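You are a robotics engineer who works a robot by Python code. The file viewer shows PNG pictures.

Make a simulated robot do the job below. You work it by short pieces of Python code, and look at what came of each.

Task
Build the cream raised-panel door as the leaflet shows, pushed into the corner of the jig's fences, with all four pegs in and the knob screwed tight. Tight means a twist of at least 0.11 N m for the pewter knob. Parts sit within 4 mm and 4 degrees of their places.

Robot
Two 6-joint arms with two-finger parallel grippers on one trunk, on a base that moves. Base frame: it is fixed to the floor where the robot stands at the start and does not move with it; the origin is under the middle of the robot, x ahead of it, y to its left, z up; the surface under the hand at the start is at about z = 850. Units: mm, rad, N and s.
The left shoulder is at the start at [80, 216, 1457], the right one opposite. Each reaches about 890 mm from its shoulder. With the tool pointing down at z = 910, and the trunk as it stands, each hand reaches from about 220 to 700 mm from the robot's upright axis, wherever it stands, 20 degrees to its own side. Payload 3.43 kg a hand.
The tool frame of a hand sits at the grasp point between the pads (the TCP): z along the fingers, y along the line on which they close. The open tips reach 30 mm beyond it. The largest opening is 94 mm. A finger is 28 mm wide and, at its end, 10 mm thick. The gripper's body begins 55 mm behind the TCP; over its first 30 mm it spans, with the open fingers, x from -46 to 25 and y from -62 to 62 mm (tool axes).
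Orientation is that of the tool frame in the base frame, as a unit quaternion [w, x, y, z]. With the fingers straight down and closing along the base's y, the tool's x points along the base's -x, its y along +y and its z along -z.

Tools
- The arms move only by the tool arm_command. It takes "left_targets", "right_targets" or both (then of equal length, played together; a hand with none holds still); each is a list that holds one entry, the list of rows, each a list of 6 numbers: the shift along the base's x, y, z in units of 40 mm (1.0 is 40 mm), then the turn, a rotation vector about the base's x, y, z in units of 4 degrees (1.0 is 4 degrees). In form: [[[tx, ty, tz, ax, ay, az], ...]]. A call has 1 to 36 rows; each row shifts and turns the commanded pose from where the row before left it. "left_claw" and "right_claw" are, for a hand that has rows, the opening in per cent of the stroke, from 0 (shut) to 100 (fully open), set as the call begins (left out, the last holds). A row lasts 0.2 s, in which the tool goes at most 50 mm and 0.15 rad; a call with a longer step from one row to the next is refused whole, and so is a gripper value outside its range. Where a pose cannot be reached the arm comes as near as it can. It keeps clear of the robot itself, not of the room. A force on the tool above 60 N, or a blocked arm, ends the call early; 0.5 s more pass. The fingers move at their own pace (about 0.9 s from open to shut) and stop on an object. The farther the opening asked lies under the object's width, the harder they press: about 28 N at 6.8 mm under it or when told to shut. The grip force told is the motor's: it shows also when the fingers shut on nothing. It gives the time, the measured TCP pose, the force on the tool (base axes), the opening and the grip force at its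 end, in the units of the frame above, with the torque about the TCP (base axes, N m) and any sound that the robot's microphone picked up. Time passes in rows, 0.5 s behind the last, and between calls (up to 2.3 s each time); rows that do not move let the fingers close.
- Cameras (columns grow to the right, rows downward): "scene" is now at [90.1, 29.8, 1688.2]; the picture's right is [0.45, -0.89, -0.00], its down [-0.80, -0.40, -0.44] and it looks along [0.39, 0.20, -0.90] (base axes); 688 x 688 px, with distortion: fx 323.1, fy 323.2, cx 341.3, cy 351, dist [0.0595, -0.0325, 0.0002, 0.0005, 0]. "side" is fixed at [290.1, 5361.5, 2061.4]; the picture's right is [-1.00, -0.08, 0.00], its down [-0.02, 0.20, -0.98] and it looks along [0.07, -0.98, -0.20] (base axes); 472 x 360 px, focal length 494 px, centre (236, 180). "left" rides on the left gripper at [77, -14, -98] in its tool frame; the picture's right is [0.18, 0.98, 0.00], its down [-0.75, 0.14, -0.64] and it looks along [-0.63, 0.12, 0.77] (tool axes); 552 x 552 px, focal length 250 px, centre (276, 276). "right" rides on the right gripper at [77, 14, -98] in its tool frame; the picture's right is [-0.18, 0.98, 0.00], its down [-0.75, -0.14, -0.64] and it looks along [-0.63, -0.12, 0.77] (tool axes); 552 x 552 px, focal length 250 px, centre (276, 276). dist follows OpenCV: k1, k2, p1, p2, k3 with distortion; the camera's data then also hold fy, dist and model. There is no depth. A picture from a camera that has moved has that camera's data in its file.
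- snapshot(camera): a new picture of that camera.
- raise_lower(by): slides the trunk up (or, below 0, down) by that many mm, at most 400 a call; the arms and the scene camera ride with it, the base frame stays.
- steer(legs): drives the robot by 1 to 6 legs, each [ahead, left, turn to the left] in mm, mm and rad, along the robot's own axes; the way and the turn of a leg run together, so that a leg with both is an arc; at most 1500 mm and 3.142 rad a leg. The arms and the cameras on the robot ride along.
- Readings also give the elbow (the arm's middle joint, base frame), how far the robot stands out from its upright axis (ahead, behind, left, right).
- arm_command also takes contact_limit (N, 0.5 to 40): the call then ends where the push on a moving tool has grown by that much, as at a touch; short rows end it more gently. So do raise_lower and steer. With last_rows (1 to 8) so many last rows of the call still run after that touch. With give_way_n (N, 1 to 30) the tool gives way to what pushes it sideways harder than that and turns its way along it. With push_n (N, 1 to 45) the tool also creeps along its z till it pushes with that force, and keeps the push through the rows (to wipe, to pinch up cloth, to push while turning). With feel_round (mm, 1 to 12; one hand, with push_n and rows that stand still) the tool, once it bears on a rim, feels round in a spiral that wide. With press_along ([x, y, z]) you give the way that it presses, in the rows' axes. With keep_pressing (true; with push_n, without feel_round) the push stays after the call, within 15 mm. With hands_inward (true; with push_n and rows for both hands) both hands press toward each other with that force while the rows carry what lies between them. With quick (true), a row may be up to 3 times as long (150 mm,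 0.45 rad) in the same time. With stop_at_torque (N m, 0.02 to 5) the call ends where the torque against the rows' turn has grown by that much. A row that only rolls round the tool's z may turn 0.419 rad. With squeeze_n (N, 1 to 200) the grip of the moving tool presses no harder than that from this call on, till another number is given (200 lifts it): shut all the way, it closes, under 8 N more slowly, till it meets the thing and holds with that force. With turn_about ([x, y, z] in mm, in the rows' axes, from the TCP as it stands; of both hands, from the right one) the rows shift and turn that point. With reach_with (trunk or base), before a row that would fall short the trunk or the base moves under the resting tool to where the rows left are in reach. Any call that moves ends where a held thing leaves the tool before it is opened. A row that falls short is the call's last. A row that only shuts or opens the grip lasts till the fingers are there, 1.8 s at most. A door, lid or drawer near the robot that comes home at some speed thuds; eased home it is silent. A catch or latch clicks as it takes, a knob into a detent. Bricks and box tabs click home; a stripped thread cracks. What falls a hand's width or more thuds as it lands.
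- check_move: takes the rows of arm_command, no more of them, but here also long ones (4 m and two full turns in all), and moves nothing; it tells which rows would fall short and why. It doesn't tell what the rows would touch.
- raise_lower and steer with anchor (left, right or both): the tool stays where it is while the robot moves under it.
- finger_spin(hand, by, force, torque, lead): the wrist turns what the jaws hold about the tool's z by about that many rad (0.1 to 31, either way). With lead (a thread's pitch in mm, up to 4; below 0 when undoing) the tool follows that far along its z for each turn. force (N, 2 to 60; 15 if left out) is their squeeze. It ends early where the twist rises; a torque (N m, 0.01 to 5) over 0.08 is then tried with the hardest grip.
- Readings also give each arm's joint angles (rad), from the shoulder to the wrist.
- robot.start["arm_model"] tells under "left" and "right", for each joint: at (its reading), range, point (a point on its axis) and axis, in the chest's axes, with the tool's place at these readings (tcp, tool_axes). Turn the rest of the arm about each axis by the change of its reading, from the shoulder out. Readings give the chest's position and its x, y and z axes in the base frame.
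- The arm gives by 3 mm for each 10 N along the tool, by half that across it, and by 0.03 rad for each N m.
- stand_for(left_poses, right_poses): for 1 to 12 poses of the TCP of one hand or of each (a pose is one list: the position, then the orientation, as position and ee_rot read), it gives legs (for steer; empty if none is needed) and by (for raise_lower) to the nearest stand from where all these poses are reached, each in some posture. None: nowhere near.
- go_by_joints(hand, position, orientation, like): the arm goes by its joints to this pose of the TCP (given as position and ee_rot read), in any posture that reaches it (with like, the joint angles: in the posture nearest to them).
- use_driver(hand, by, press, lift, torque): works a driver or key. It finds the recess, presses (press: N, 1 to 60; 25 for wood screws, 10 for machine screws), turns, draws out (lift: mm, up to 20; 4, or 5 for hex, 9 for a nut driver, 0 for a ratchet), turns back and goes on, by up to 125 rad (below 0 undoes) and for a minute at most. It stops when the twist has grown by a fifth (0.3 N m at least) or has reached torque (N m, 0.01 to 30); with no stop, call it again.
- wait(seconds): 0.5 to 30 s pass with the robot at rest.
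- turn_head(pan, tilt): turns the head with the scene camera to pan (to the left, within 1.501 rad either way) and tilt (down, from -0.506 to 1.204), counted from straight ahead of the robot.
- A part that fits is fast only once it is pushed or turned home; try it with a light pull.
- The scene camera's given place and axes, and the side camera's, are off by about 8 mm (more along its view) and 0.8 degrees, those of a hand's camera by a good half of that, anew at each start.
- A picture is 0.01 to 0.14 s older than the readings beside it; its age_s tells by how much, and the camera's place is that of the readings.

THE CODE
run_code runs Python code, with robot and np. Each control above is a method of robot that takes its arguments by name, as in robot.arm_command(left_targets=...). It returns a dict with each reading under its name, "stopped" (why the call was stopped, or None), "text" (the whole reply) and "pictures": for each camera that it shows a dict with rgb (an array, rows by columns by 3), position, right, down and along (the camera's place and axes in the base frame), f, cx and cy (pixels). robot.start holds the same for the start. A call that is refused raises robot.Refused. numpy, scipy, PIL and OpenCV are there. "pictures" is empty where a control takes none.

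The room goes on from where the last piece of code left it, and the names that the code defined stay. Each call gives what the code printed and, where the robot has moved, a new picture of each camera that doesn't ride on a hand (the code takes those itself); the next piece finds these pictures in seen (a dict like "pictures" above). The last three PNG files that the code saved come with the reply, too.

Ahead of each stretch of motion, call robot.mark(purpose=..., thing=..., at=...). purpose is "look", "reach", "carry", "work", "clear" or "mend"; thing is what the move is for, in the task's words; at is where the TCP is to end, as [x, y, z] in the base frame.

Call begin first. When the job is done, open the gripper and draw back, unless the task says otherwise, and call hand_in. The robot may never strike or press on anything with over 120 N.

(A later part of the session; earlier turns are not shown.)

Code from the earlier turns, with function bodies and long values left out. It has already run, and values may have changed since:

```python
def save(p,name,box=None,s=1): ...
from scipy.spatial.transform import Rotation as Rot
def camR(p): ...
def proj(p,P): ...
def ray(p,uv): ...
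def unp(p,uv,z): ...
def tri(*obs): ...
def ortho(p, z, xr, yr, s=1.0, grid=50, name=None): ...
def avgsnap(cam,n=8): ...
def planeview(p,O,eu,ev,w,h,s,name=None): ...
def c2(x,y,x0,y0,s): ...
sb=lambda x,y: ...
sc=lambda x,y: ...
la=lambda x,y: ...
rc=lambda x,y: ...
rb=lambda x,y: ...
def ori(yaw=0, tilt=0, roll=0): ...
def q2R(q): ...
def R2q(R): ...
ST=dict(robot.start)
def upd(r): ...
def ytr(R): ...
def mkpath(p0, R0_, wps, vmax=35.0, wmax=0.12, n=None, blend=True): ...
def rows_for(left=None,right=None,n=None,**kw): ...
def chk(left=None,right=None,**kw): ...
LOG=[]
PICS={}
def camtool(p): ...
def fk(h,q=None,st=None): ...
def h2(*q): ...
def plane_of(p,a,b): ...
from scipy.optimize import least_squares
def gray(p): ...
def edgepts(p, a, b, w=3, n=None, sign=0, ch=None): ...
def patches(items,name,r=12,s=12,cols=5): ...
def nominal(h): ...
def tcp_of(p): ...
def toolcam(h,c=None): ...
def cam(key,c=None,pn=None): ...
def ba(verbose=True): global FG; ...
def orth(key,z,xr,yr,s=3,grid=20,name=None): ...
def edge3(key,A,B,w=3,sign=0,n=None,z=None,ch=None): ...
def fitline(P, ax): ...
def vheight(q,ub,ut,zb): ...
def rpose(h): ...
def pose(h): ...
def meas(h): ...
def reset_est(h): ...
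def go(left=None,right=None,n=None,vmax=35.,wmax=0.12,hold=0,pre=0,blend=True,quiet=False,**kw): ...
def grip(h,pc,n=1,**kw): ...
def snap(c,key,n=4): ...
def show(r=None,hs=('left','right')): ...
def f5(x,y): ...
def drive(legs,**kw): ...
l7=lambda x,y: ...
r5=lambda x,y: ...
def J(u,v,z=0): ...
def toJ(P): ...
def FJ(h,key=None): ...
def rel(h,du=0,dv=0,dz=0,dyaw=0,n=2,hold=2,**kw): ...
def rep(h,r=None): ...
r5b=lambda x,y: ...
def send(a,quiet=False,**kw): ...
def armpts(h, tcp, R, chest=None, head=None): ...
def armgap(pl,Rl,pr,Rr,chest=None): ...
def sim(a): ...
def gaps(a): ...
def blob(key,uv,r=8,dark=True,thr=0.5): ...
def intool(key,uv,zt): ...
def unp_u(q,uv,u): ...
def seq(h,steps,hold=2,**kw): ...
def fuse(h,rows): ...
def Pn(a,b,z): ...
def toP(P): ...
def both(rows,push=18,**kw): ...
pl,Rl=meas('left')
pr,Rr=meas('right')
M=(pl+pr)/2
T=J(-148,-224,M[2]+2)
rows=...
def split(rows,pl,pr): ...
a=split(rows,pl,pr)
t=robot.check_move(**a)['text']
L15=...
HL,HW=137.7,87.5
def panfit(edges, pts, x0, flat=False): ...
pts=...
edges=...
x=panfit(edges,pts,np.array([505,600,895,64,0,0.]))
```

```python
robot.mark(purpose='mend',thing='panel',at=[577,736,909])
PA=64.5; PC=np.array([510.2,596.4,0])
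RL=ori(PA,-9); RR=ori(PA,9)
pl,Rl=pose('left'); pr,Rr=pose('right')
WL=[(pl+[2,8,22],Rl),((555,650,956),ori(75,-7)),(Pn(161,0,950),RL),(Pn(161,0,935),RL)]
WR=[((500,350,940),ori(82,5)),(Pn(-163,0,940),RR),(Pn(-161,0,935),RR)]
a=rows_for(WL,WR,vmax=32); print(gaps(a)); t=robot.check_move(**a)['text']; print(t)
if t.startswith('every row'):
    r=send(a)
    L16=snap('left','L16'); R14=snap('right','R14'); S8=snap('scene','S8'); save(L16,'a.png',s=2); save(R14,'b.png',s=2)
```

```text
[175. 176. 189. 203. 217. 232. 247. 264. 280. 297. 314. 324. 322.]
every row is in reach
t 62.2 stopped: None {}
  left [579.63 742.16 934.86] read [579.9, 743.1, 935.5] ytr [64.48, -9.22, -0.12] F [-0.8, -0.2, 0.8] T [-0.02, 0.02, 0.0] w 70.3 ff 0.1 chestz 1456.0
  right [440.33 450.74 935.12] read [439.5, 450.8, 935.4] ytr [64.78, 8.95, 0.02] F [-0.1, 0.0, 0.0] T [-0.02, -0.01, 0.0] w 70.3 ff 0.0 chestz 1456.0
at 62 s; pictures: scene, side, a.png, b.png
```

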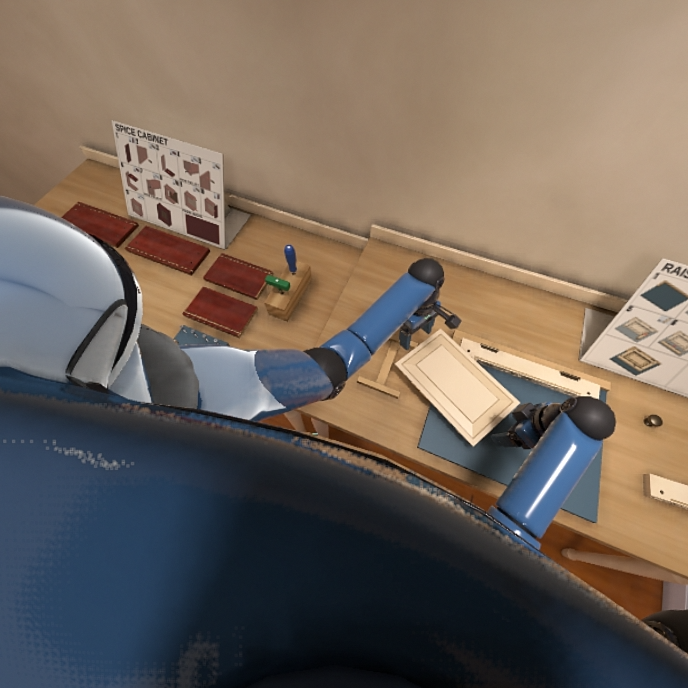

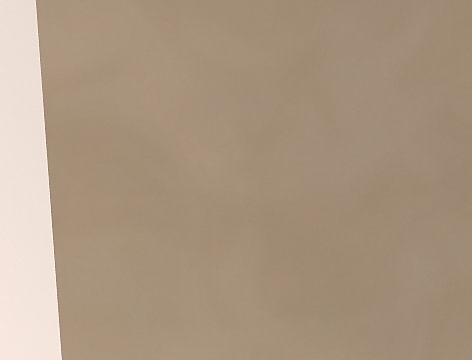

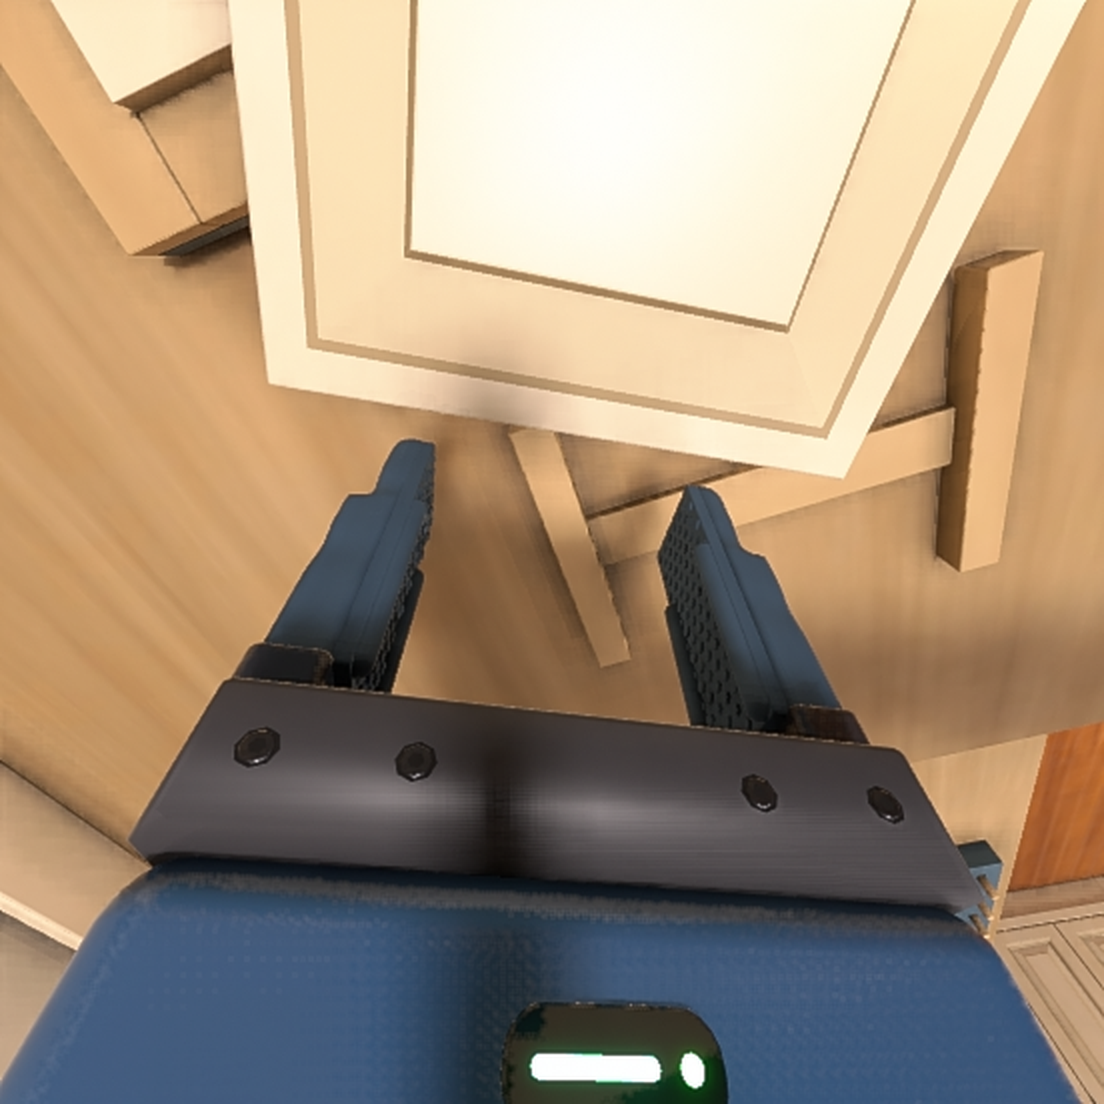

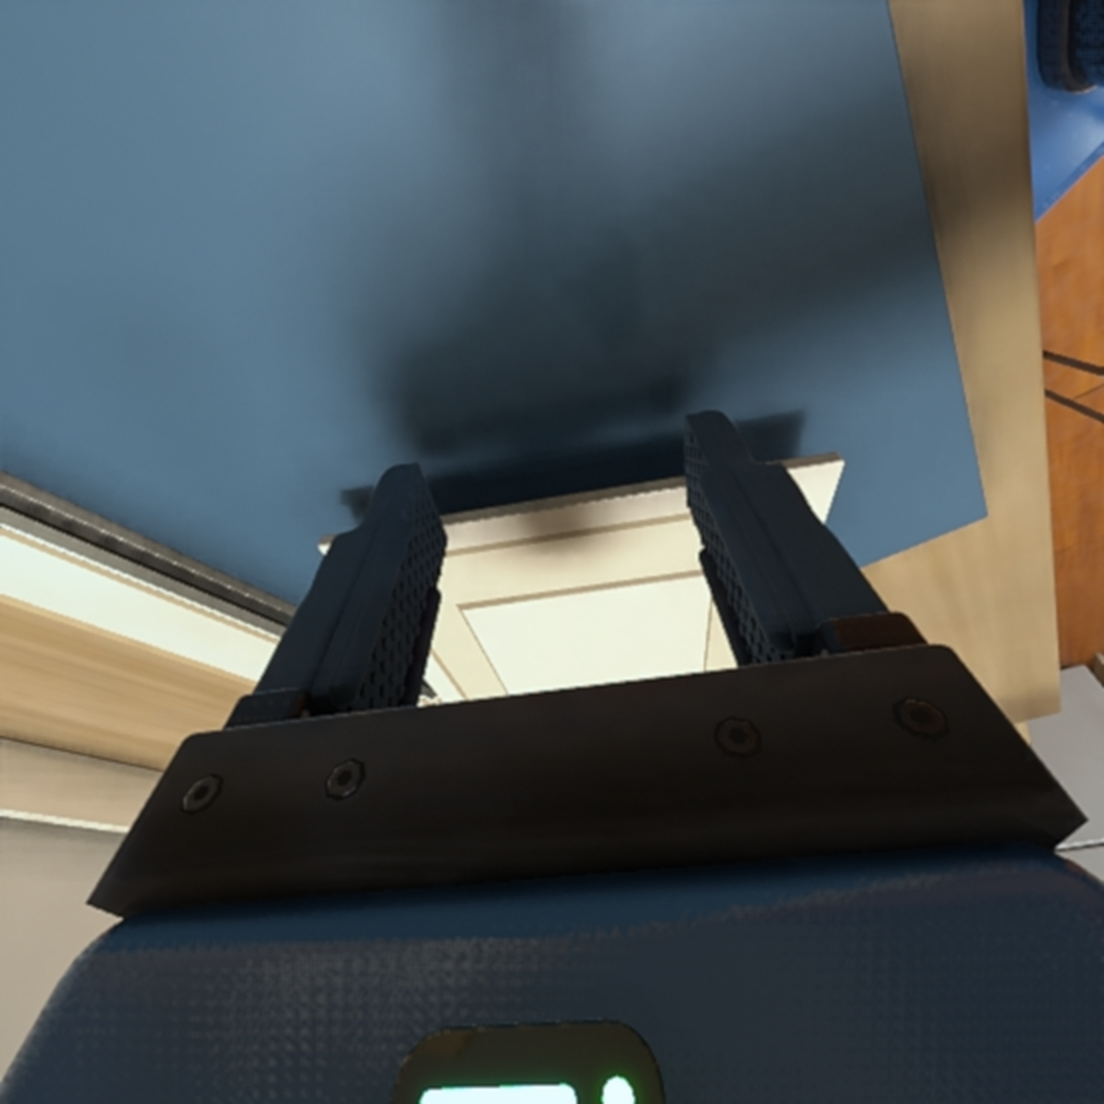

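```python
edges=[('L16',edgepts(L16,(115,8),(134,182),2.5),'b-'),('L16',edgepts(L16,(539,8),(430,220),2.5),'b+'),('L16',edgepts(L16,(142,193),(250,211),2.5),'a+'),('L16',edgepts(L16,(285,216.5),(345,226),2.5),'a+'),('L16',edgepts(L16,(385,233),(417,238),2.5),'a+'),
 ('R14',edgepts(R14,(226,262),(338,243.5),1.8,sign=1),'a-'),('R14',edgepts(R14,(398,234),(419,230.5),1.8,sign=1),'a-'),('R14',edgepts(R14,(421.5,234),(414,257),2),'b+')]
pts=[('R14',(159.3,273.6),(-HL,-HW,0))]
x=panfit(edges,pts,np.array([510,596,894,64.5,0,0.]))
x2=panfit(edges,pts,x,flat=True)
patches([('R14',(159.3,273.6)),('R14',(422.5,230.5))],'a.png',cols=2)
for h in('left','right'): print(h,toP(pose(h)[0]))
```

```text
fit [508.78 598.24 895.04  64.9    0.04  -0.4 ] rms 0.0809682895277183 sd [0.2  0.15 0.21 0.07 0.07 0.19]
fit [509.07 598.1  894.99  64.97   0.01  -0.03] rms 0.13934507561711978 sd [0.13 0.13 0.19 0.06 0.04 0.05]
left [161.45   0.08 934.86]
right [-161.55    0.35  935.12]
at 62 s; pictures: a.png
```

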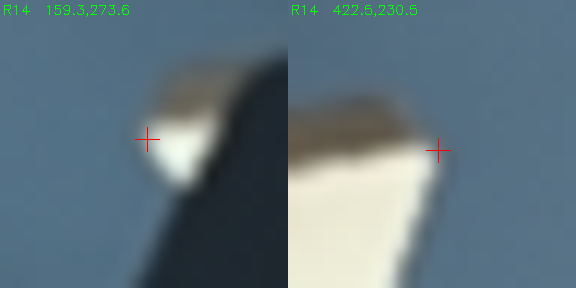

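```python
PA=64.95; PC=np.array([509.0,598.2,0]); RL=ori(PA,-9); RR=ori(PA,9)
r=go([(Pn(160,0,909.3),RL),(Pn(156,0,909.3),RL)],[(Pn(-160,0,909.3),RR),(Pn(-156,0,909.3),RR)],vmax=8,blend=False)
r=go([(Pn(149,0,909.3),RL)],[(Pn(-149,0,909.3),RR)],vmax=2.5,hold=2)
def sq():
    pl,Rl=meas('left'); pr,Rr=meas('right'); e=(pl-pr)/np.linalg.norm(pl-pr); n=np.array([-e[1],e[0],0])
    for h,p,R in(('left',pl,Rl),('right',pr,Rr)):
        F=np.array(ST.get(h+'_mean force')); print(h,'J',toJ(p),'cmd-meas',pose(h)[0]-p,'ytr',ytr(R),'F along/lat/z',np.array([F@e,F@n,F[2]]),'T',ST[h+'_ft_torque'])
    print('span',np.linalg.norm(pl-pr),'angle',np.degrees(np.arctan2(e[1],e[0])))
sq()
```

```text
t 64.0 stopped: None {}
  left [575.09 739.81 909.14] read [574.7, 740.4, 909.2] ytr [64.67, -8.92, 0.09] F [0.1, -1.1, -0.5] T [0.0, 0.0, 0.02] w 70.3 ff 0.0 chestz 1456.0
  right [442.81 457.16 909.09] read [443.2, 457.6, 909.2] ytr [65.0, 9.01, 0.03] F [0.0, -0.1, 0.0] T [0.03, 0.0, 0.05] w 70.3 ff 0.0 chestz 1456.0
t 65.5 stopped: None {'left_mean force': [6.71, 15.77, -1.62], 'right_mean force': [-6.56, -15.06, -0.33]}
  left [572.09 733.18 909.3 ] read [574.8, 738.4, 909.1] ytr [64.95, -9.0, 0.0] F [6.5, 14.9, -1.7] T [0.31, -0.16, -0.25] w 70.4 ff 0.0 chestz 1456.0
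  right [445.91 463.22 909.3 ] read [443.9, 459.2, 909.4] ytr [64.95, 9.0, 0.0] F [-6.7, -14.6, 0.1] T [-0.27, 0.18, 0.06] w 70.6 ff 0.2 chestz 1456.0
left J [-74.14 125.24 909.26] cmd-meas [-2.76 -4.92  0.04] ytr [64.85 -8.    0.28] F along/lat/z [17.12  0.65 -1.62] T [0.31, -0.16, -0.25]
right J [-222.76 -145.56  908.76] cmd-meas [2.63 4.59 0.54] ytr [64.86  8.34 -0.11] F along/lat/z [-16.42  -0.48  -0.33] T [-0.27, 0.18, 0.06]
span 308.9003642786614 angle 64.79099374990491
at 66 s; pictures: scene, side
```

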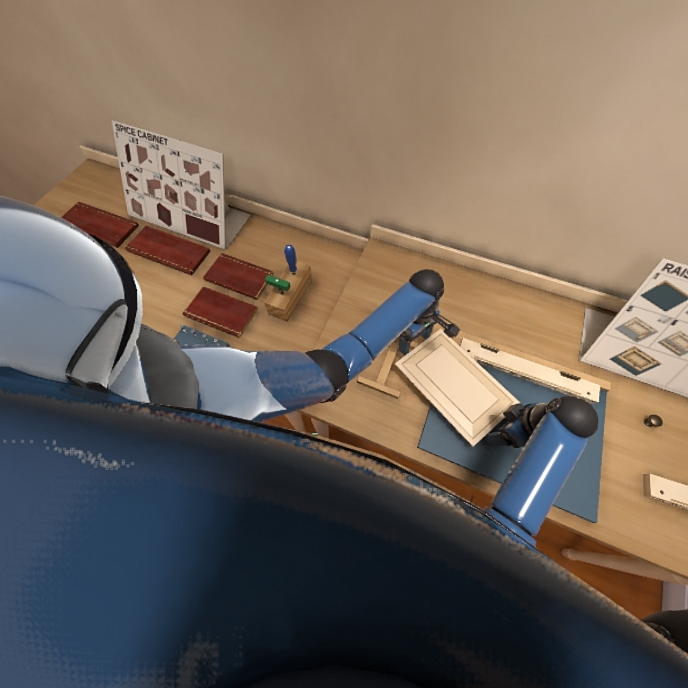

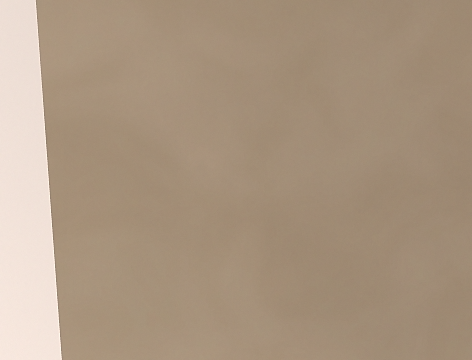

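```python
r=go([(Pn(146.3,0,909.3),RL),(Pn(146.3,0,920),RL)],[(Pn(-146.3,0,909.3),RR),(Pn(-146.3,0,920),RR)],vmax=3,hold=2,quiet=True); print(r['stopped']); sq()
L17=snap('left','L17'); R15=snap('right','R15'); save(L17,'a.png',s=1.5); save(R15,'b.png',s=1.5)
```

```text
None
left J [-73.94 125.93 920.61] cmd-meas [-4.06 -8.07 -0.61] ytr [64.85 -7.45  0.24] F along/lat/z [25.59  0.59 -2.23] T [0.48, -0.24, -0.3]
right J [-222.05 -145.41  919.  ] cmd-meas [3.08 6.84 1.  ] ytr [64.87  7.82 -0.12] F along/lat/z [-25.65  -0.55  -2.23] T [-0.46, 0.23, 0.14]
span 309.1393797969984 angle 64.92189549258497
at 67 s; pictures: scene, side, a.png, b.png
```

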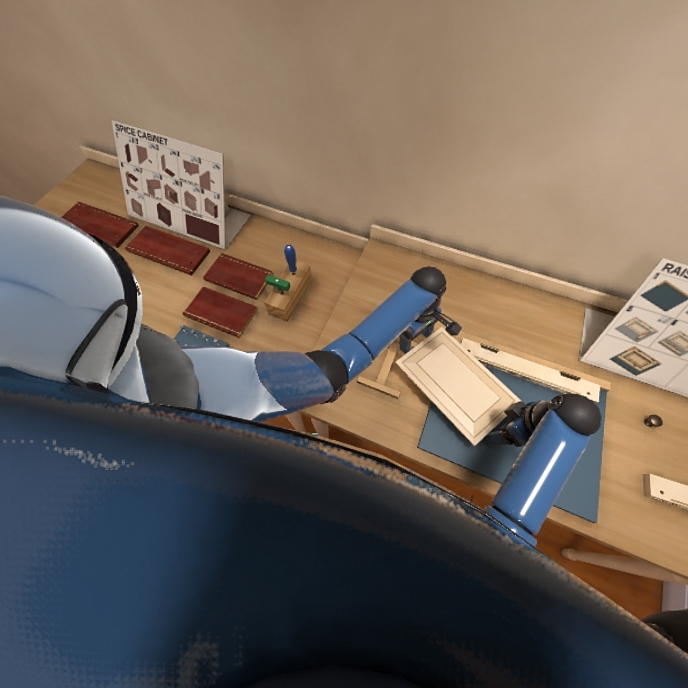

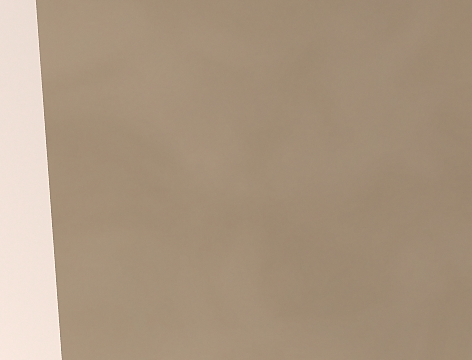

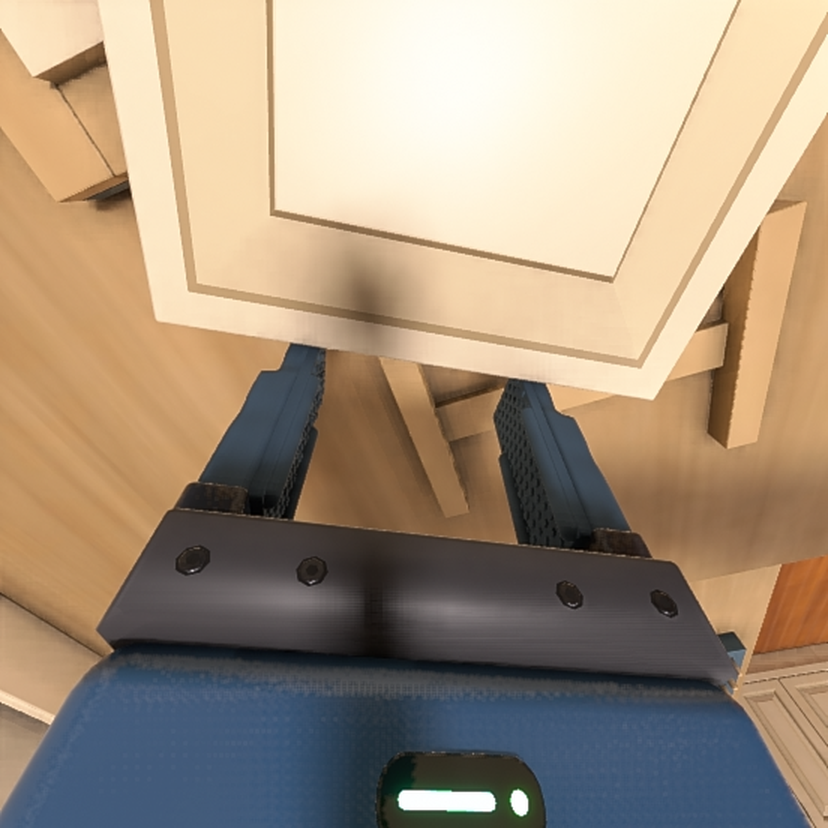

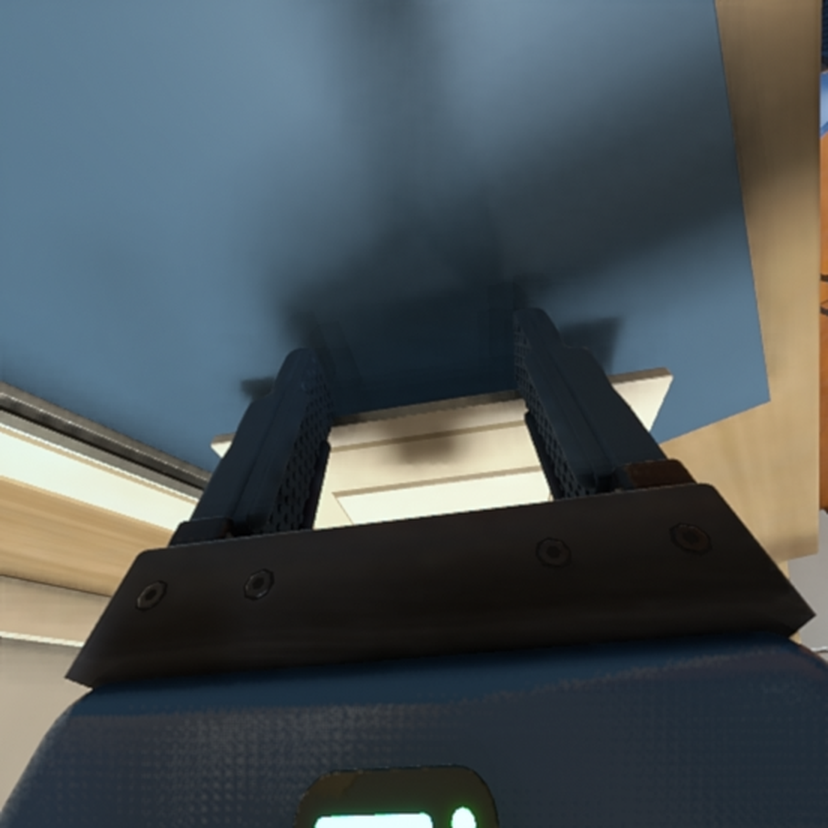

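```python
def carry(T,dang,vmax=10,wmax=0.045,dsq=0,hold=2,**kw):
    pl,pr=pose('left')[0],pose('right')[0]; M=(pl+pr)/2
    rows=mkpath(M,Rot.identity(),[(T,Rot.from_euler('z',dang,degrees=True))],vmax=vmax,wmax=wmax)
    a=split(rows+[[0.]*6]*hold,pl,pr); t=robot.check_move(**a)['text']
    if not t.startswith('every row'): print(t); return
    r=send(a,quiet=True,**kw); print(len(rows),'rows; stop:',r['stopped']); return r
r=carry(J(-148,-45,920),93.55-64.9); sq()
L18=snap('left','L18'); save(L18,'a.png',s=1.5)
```

```text
13 rows; stop: None
left J [-148.18  109.2   918.46] cmd-meas [ 0.54 -7.88  1.54] ytr [93.67 -7.43  0.16] F along/lat/z [24.01 -0.3  -2.5 ] T [0.5, -0.08, -0.14]
right J [-147.22 -198.69  921.09] cmd-meas [-1.11  7.33 -1.09] ytr [93.67  7.62 -0.1 ] F along/lat/z [-24.65   0.31  -2.08] T [-0.5, 0.03, 0.28]
span 307.89524233982775 angle 93.72852309523032
at 71 s; pictures: scene, side, a.png
```

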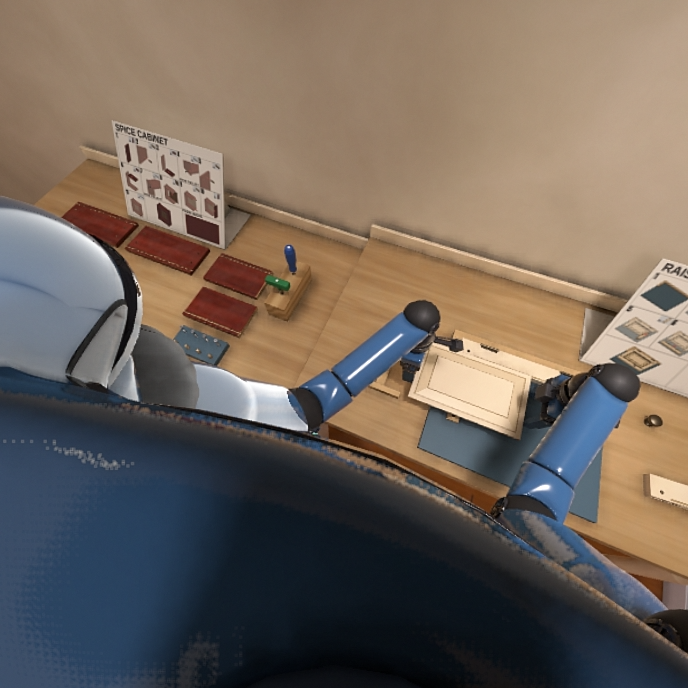

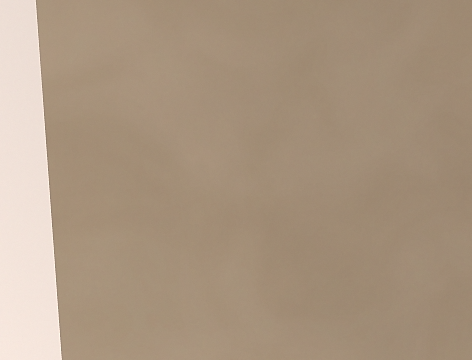

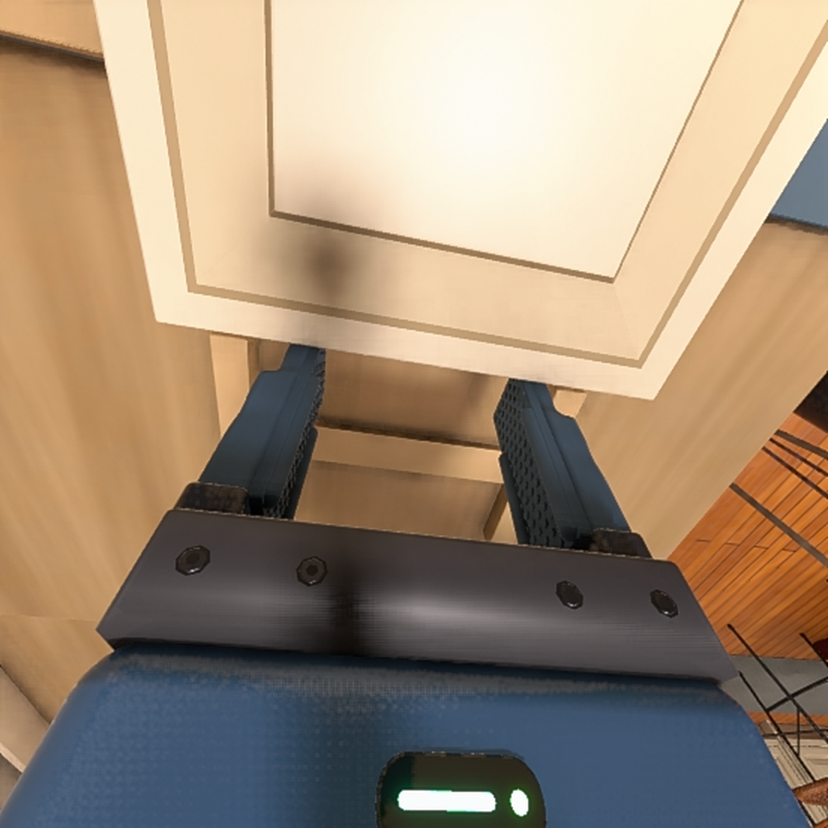

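```python
robot.mark(purpose='carry',thing='panel',at=J(-147,-386,894).tolist())
r=carry(J(-147,-232,922),-0.12,vmax=11); sq()
L19=snap('left','L19'); R16=snap('right','R16'); save(L19,'a.png',s=2); save(R16,'b.png',s=2)
```

```text
19 rows; stop: None
left J [-147.36  -77.48  917.75] cmd-meas [ 1.04 -8.18  4.25] ytr [93.62 -7.35  0.09] F along/lat/z [21.77 -0.33 -3.02] T [0.48, -0.12, -0.04]
right J [-147.47 -386.52  921.71] cmd-meas [-0.22  8.22  0.29] ytr [93.67  7.69 -0.14] F along/lat/z [-21.5    0.45  -2.16] T [-0.47, 0.13, 0.19]
span 309.07030622339414 angle 93.52841568040878
at 75 s; pictures: scene, side, a.png, b.png
```

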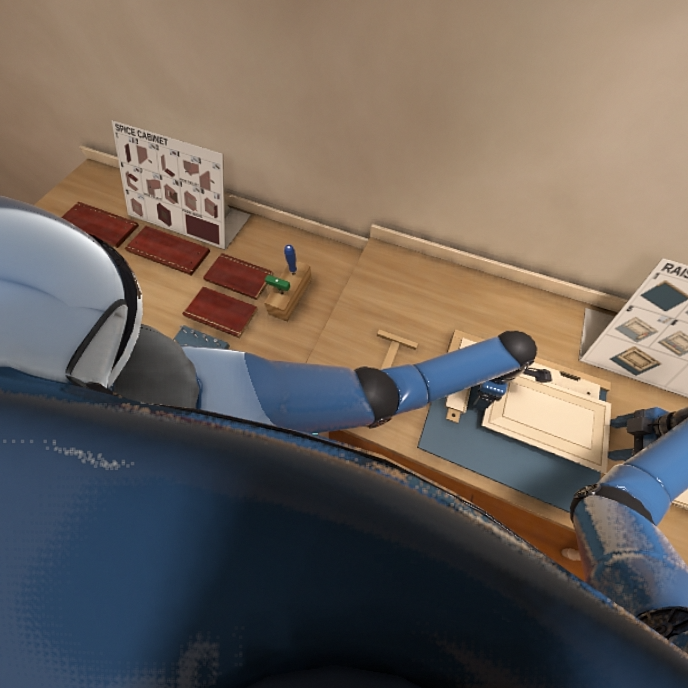

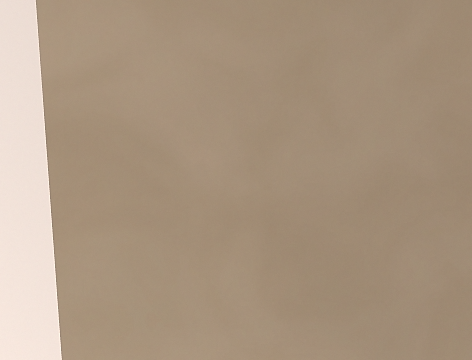

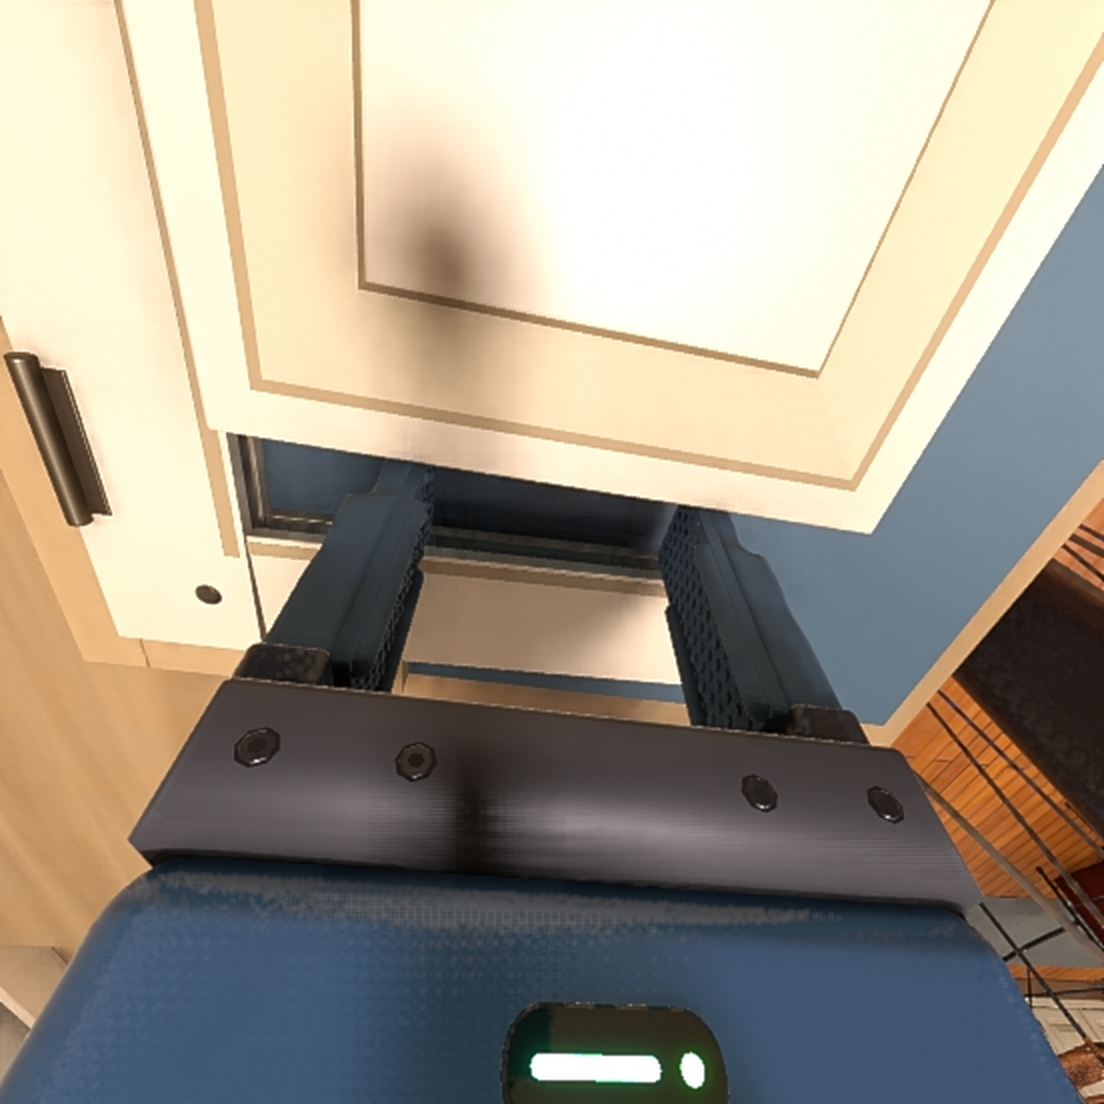

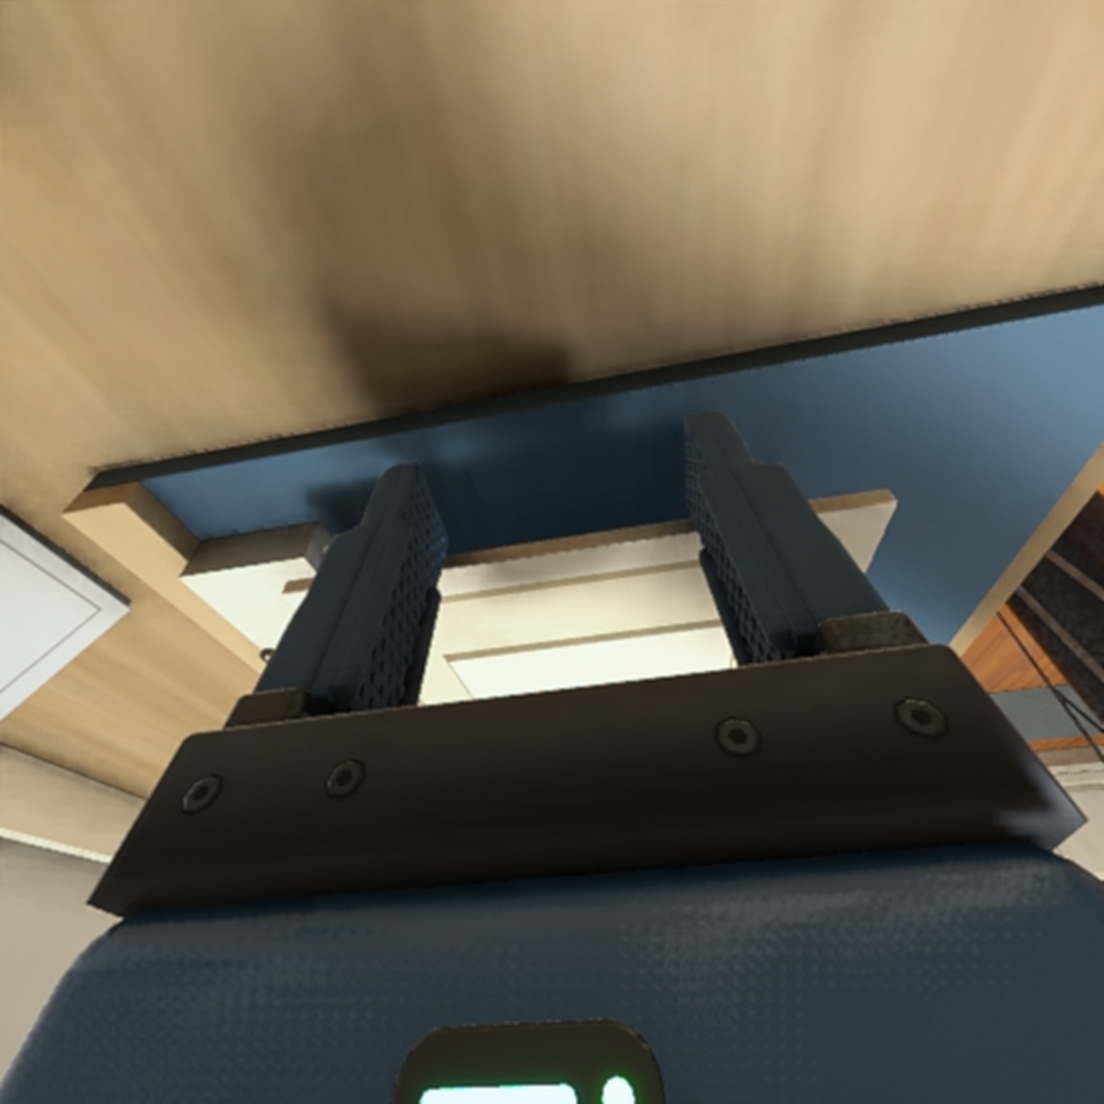

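```python
pl,Rl=pose('left'); pr,Rr=pose('right'); yl=ytr(Rl)[0]; yr=ytr(Rr)[0]
WL=[(pl+[0,0,-17],Rl),(pl+[0,0,-26],ori(yl,-2.8))]; WR=[(pr+[0,0,-21],Rr),(pr+[0,0,-29],ori(yr,2.8))]
r=go(WL,WR,vmax=5,wmax=0.04,hold=2,quiet=True); print(r['stopped']); sq()
L20=snap('left','L20'); R17=snap('right','R17'); save(L20,'a.png',s=2); save(R17,'b.png',s=2)
```

```text
None
left J [-148.45  -79.81  892.4 ] cmd-meas [ 1.99 -5.78  3.6 ] ytr [93.82 -1.58  0.37] F along/lat/z [16.24 -0.21 -2.07] T [0.39, 0.04, -0.08]
right J [-147.82 -383.85  892.42] cmd-meas [0.29 5.58 0.58] ytr [93.75  1.82 -0.19] F along/lat/z [-16.02   0.2   -2.38] T [-0.4, -0.08, 0.09]
span 304.04230814285313 angle 93.66867215028543
at 78 s; pictures: scene, side, a.png, b.png
```

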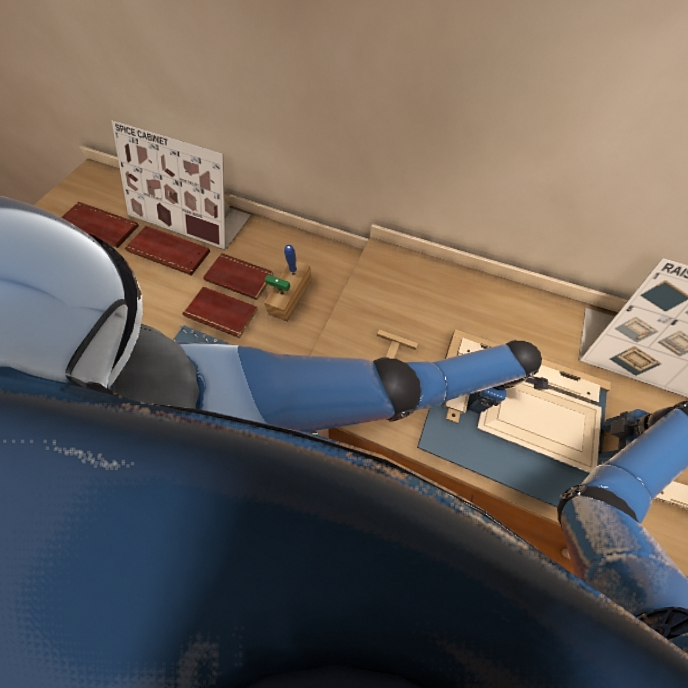

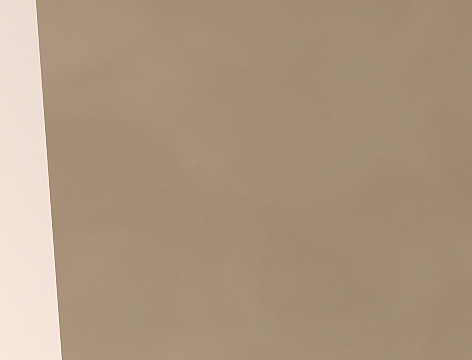

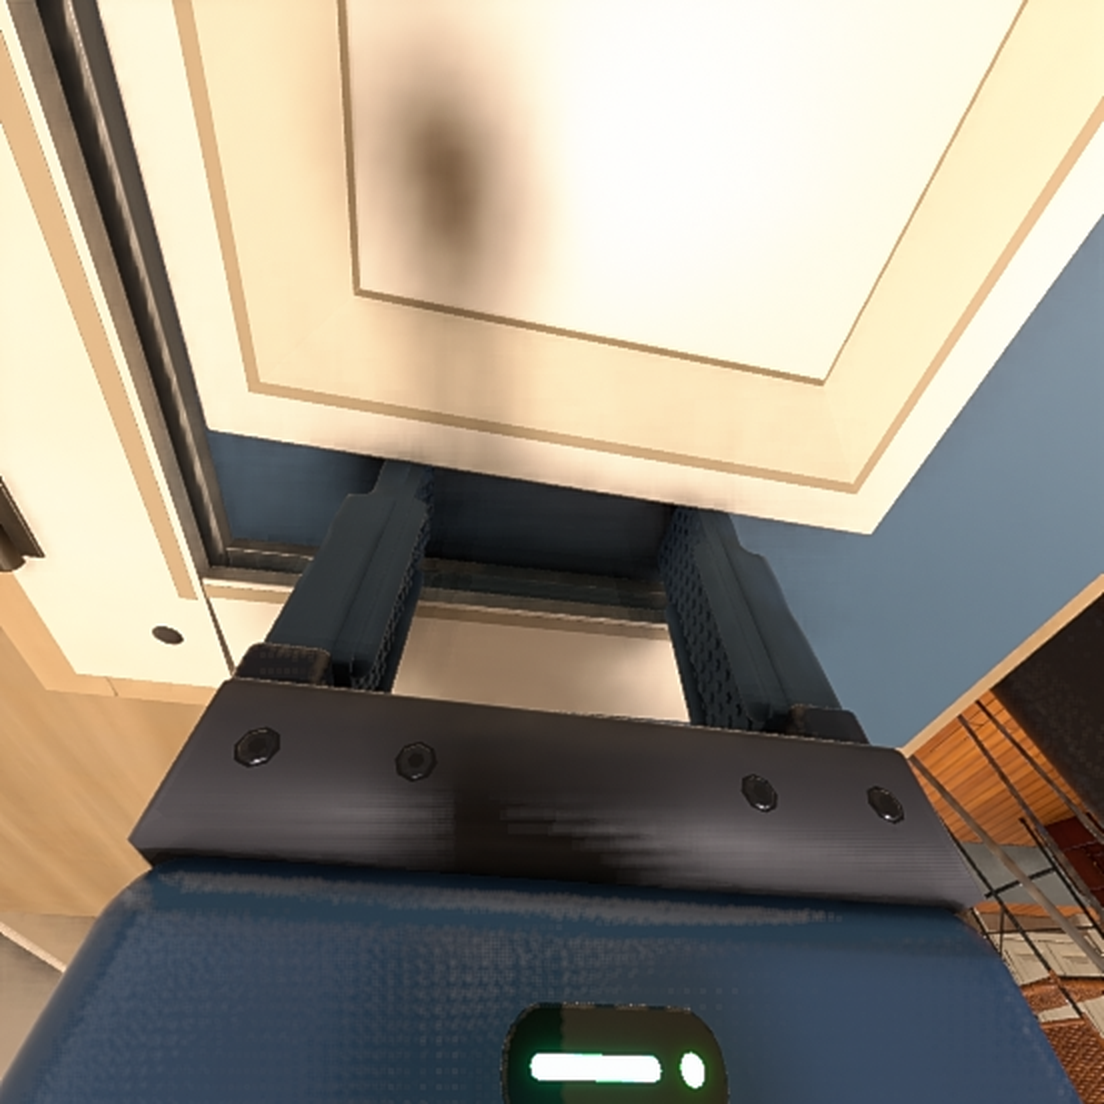

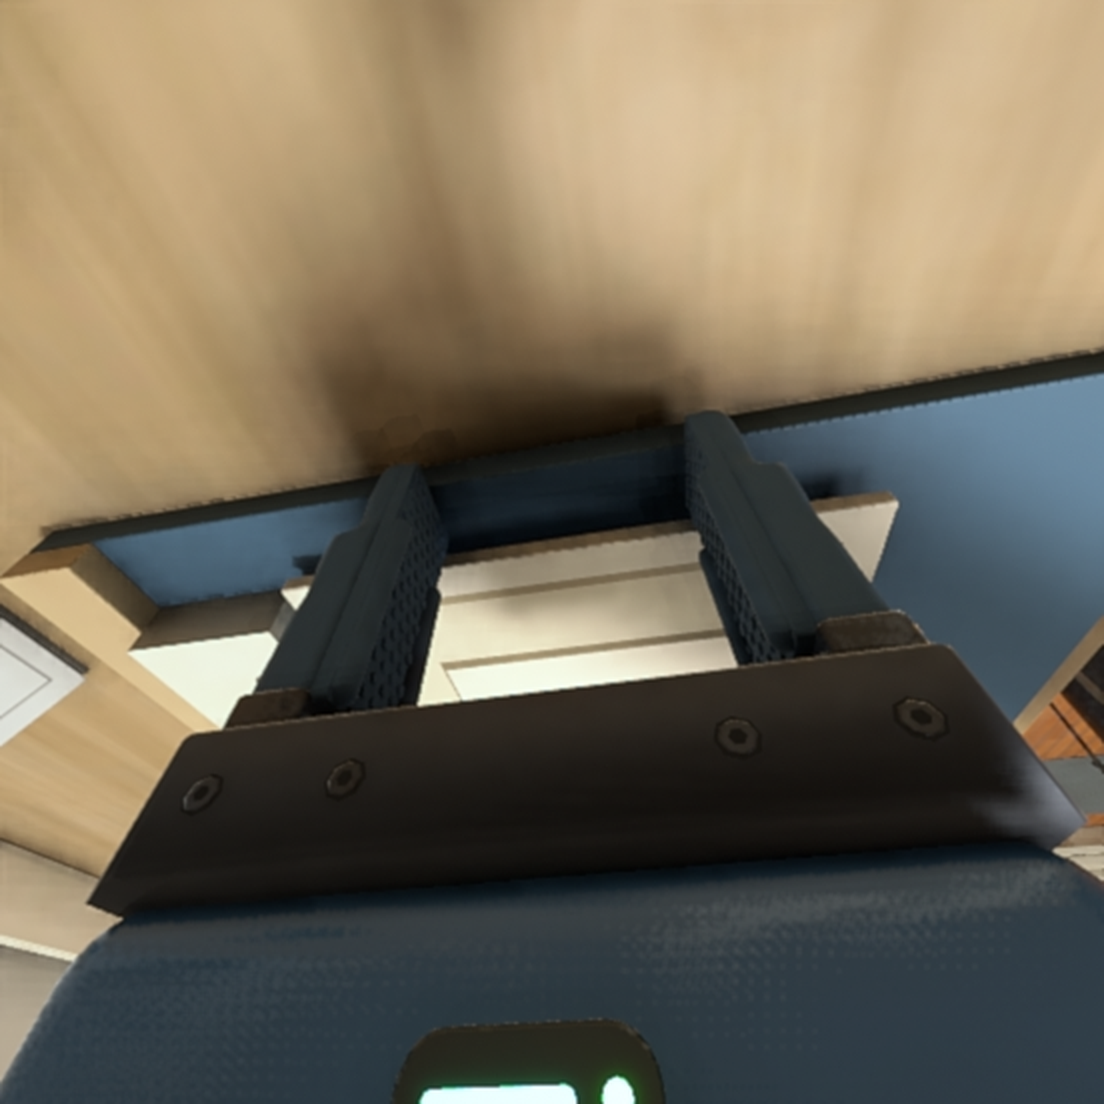

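```python
def two(dl,dr,n=3,hold=3,**kw):
    a={}
    for h,d in(('left',dl),('right',dr)):
        D=J(*d)-J(0,0,0); a[h+'_targets']=[[np.r_[D/40/n,0,0,0].tolist()]*n+[[0.]*6]*hold]
    r=send(a,quiet=True,**kw); print('stop:',r['stopped'])
    for h in('left','right'): print(h,'meas',toJ(meas(h)[0]),'cmd',toJ(pose(h)[0]),'F',FJ(h,'mean'),'T',ST[h+'_ft_torque'])
    return r
r=two((0,1.3,-2.2),(0,-1.3,-1.5),n=2)
```

```text
stop: None
left meas [-149.59  -79.56  892.05] cmd [-146.82  -84.4   893.8 ] F [-1.02 15.85  3.19] T [0.47, -0.05, -0.07]
right meas [-147.48 -384.9   891.57] cmd [-147.18 -379.6   891.5 ] F [ -0.12 -14.28  -2.05] T [-0.33, -0.1, 0.14]
at 79 s; pictures: scene, side
```

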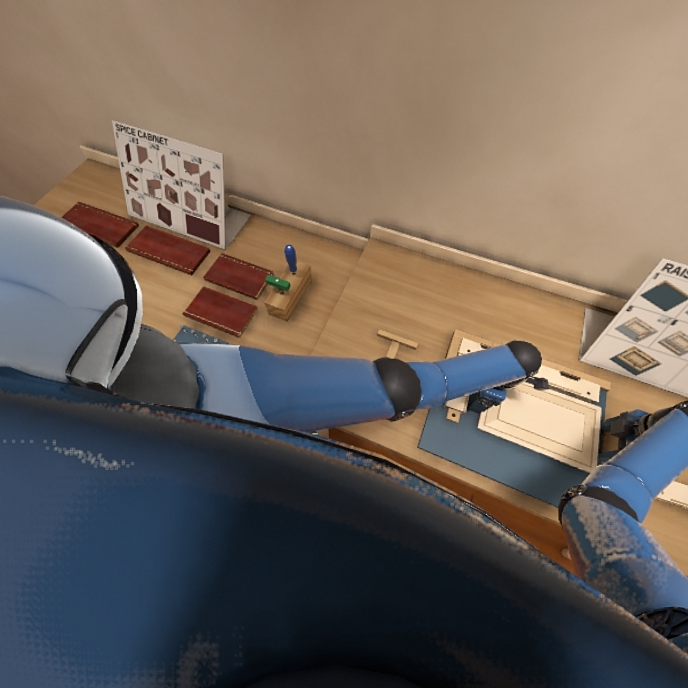

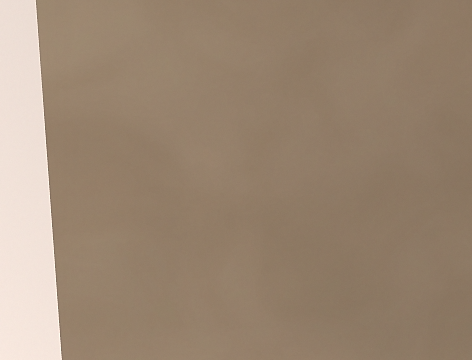

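```python
r=two((0,5.5,0),(0,-5.5,1.2),n=3,hold=2)
L21=snap('left','L21'); R18=snap('right','R18')
save(L21,'a.png',(0,150,220,350),5); save(R18,'b.png',(40,240,230,370),6)
def paneledges_L(key,P): 
    return [(key,edgepts(P,(52,10),(101,205),3),'b-'),(key,edgepts(P,(548,113),(442,260),3),'b+'),(key,edgepts(P,(112,216),(430,265),3),'a+')]
for k in('L20','L21'):
    x=panfit(paneledges_L(k,PICS[k]),[],np.array([*J(-148,-232,875),93.6,0,0.]),flat=True); t,R=cam(k)['T']; print(toJ(x[:3]),'below tcp',t[2]-x[2])
```

```text
stop: None
left meas [-148.07  -78.66  893.2 ] cmd [-147.96  -78.68  893.25] F [-0.3   1.6  -0.82] T [0.06, -0.01, -0.05]
right meas [-147.52 -384.97  892.26] cmd [-147.49 -384.99  892.3 ] F [-0.32 -1.33 -0.72] T [-0.01, -0.01, 0.02]
fit [524.07 373.91 878.15  93.71   0.     0.  ] rms 0.042208240891333196 sd [0.38 0.22 0.21 0.21 0.05 0.05]
[-147.37 -235.12  878.15] below tcp 16.04747014832253
fit [523.16 376.51 877.21  93.52   0.02  -0.  ] rms 0.47481204480521766 sd [0.38 0.21 0.22 0.2  0.05 0.05]
[-148.12 -232.46  877.21] below tcp 16.01240524352579
at 80 s; pictures: scene, side, a.png, b.png
```

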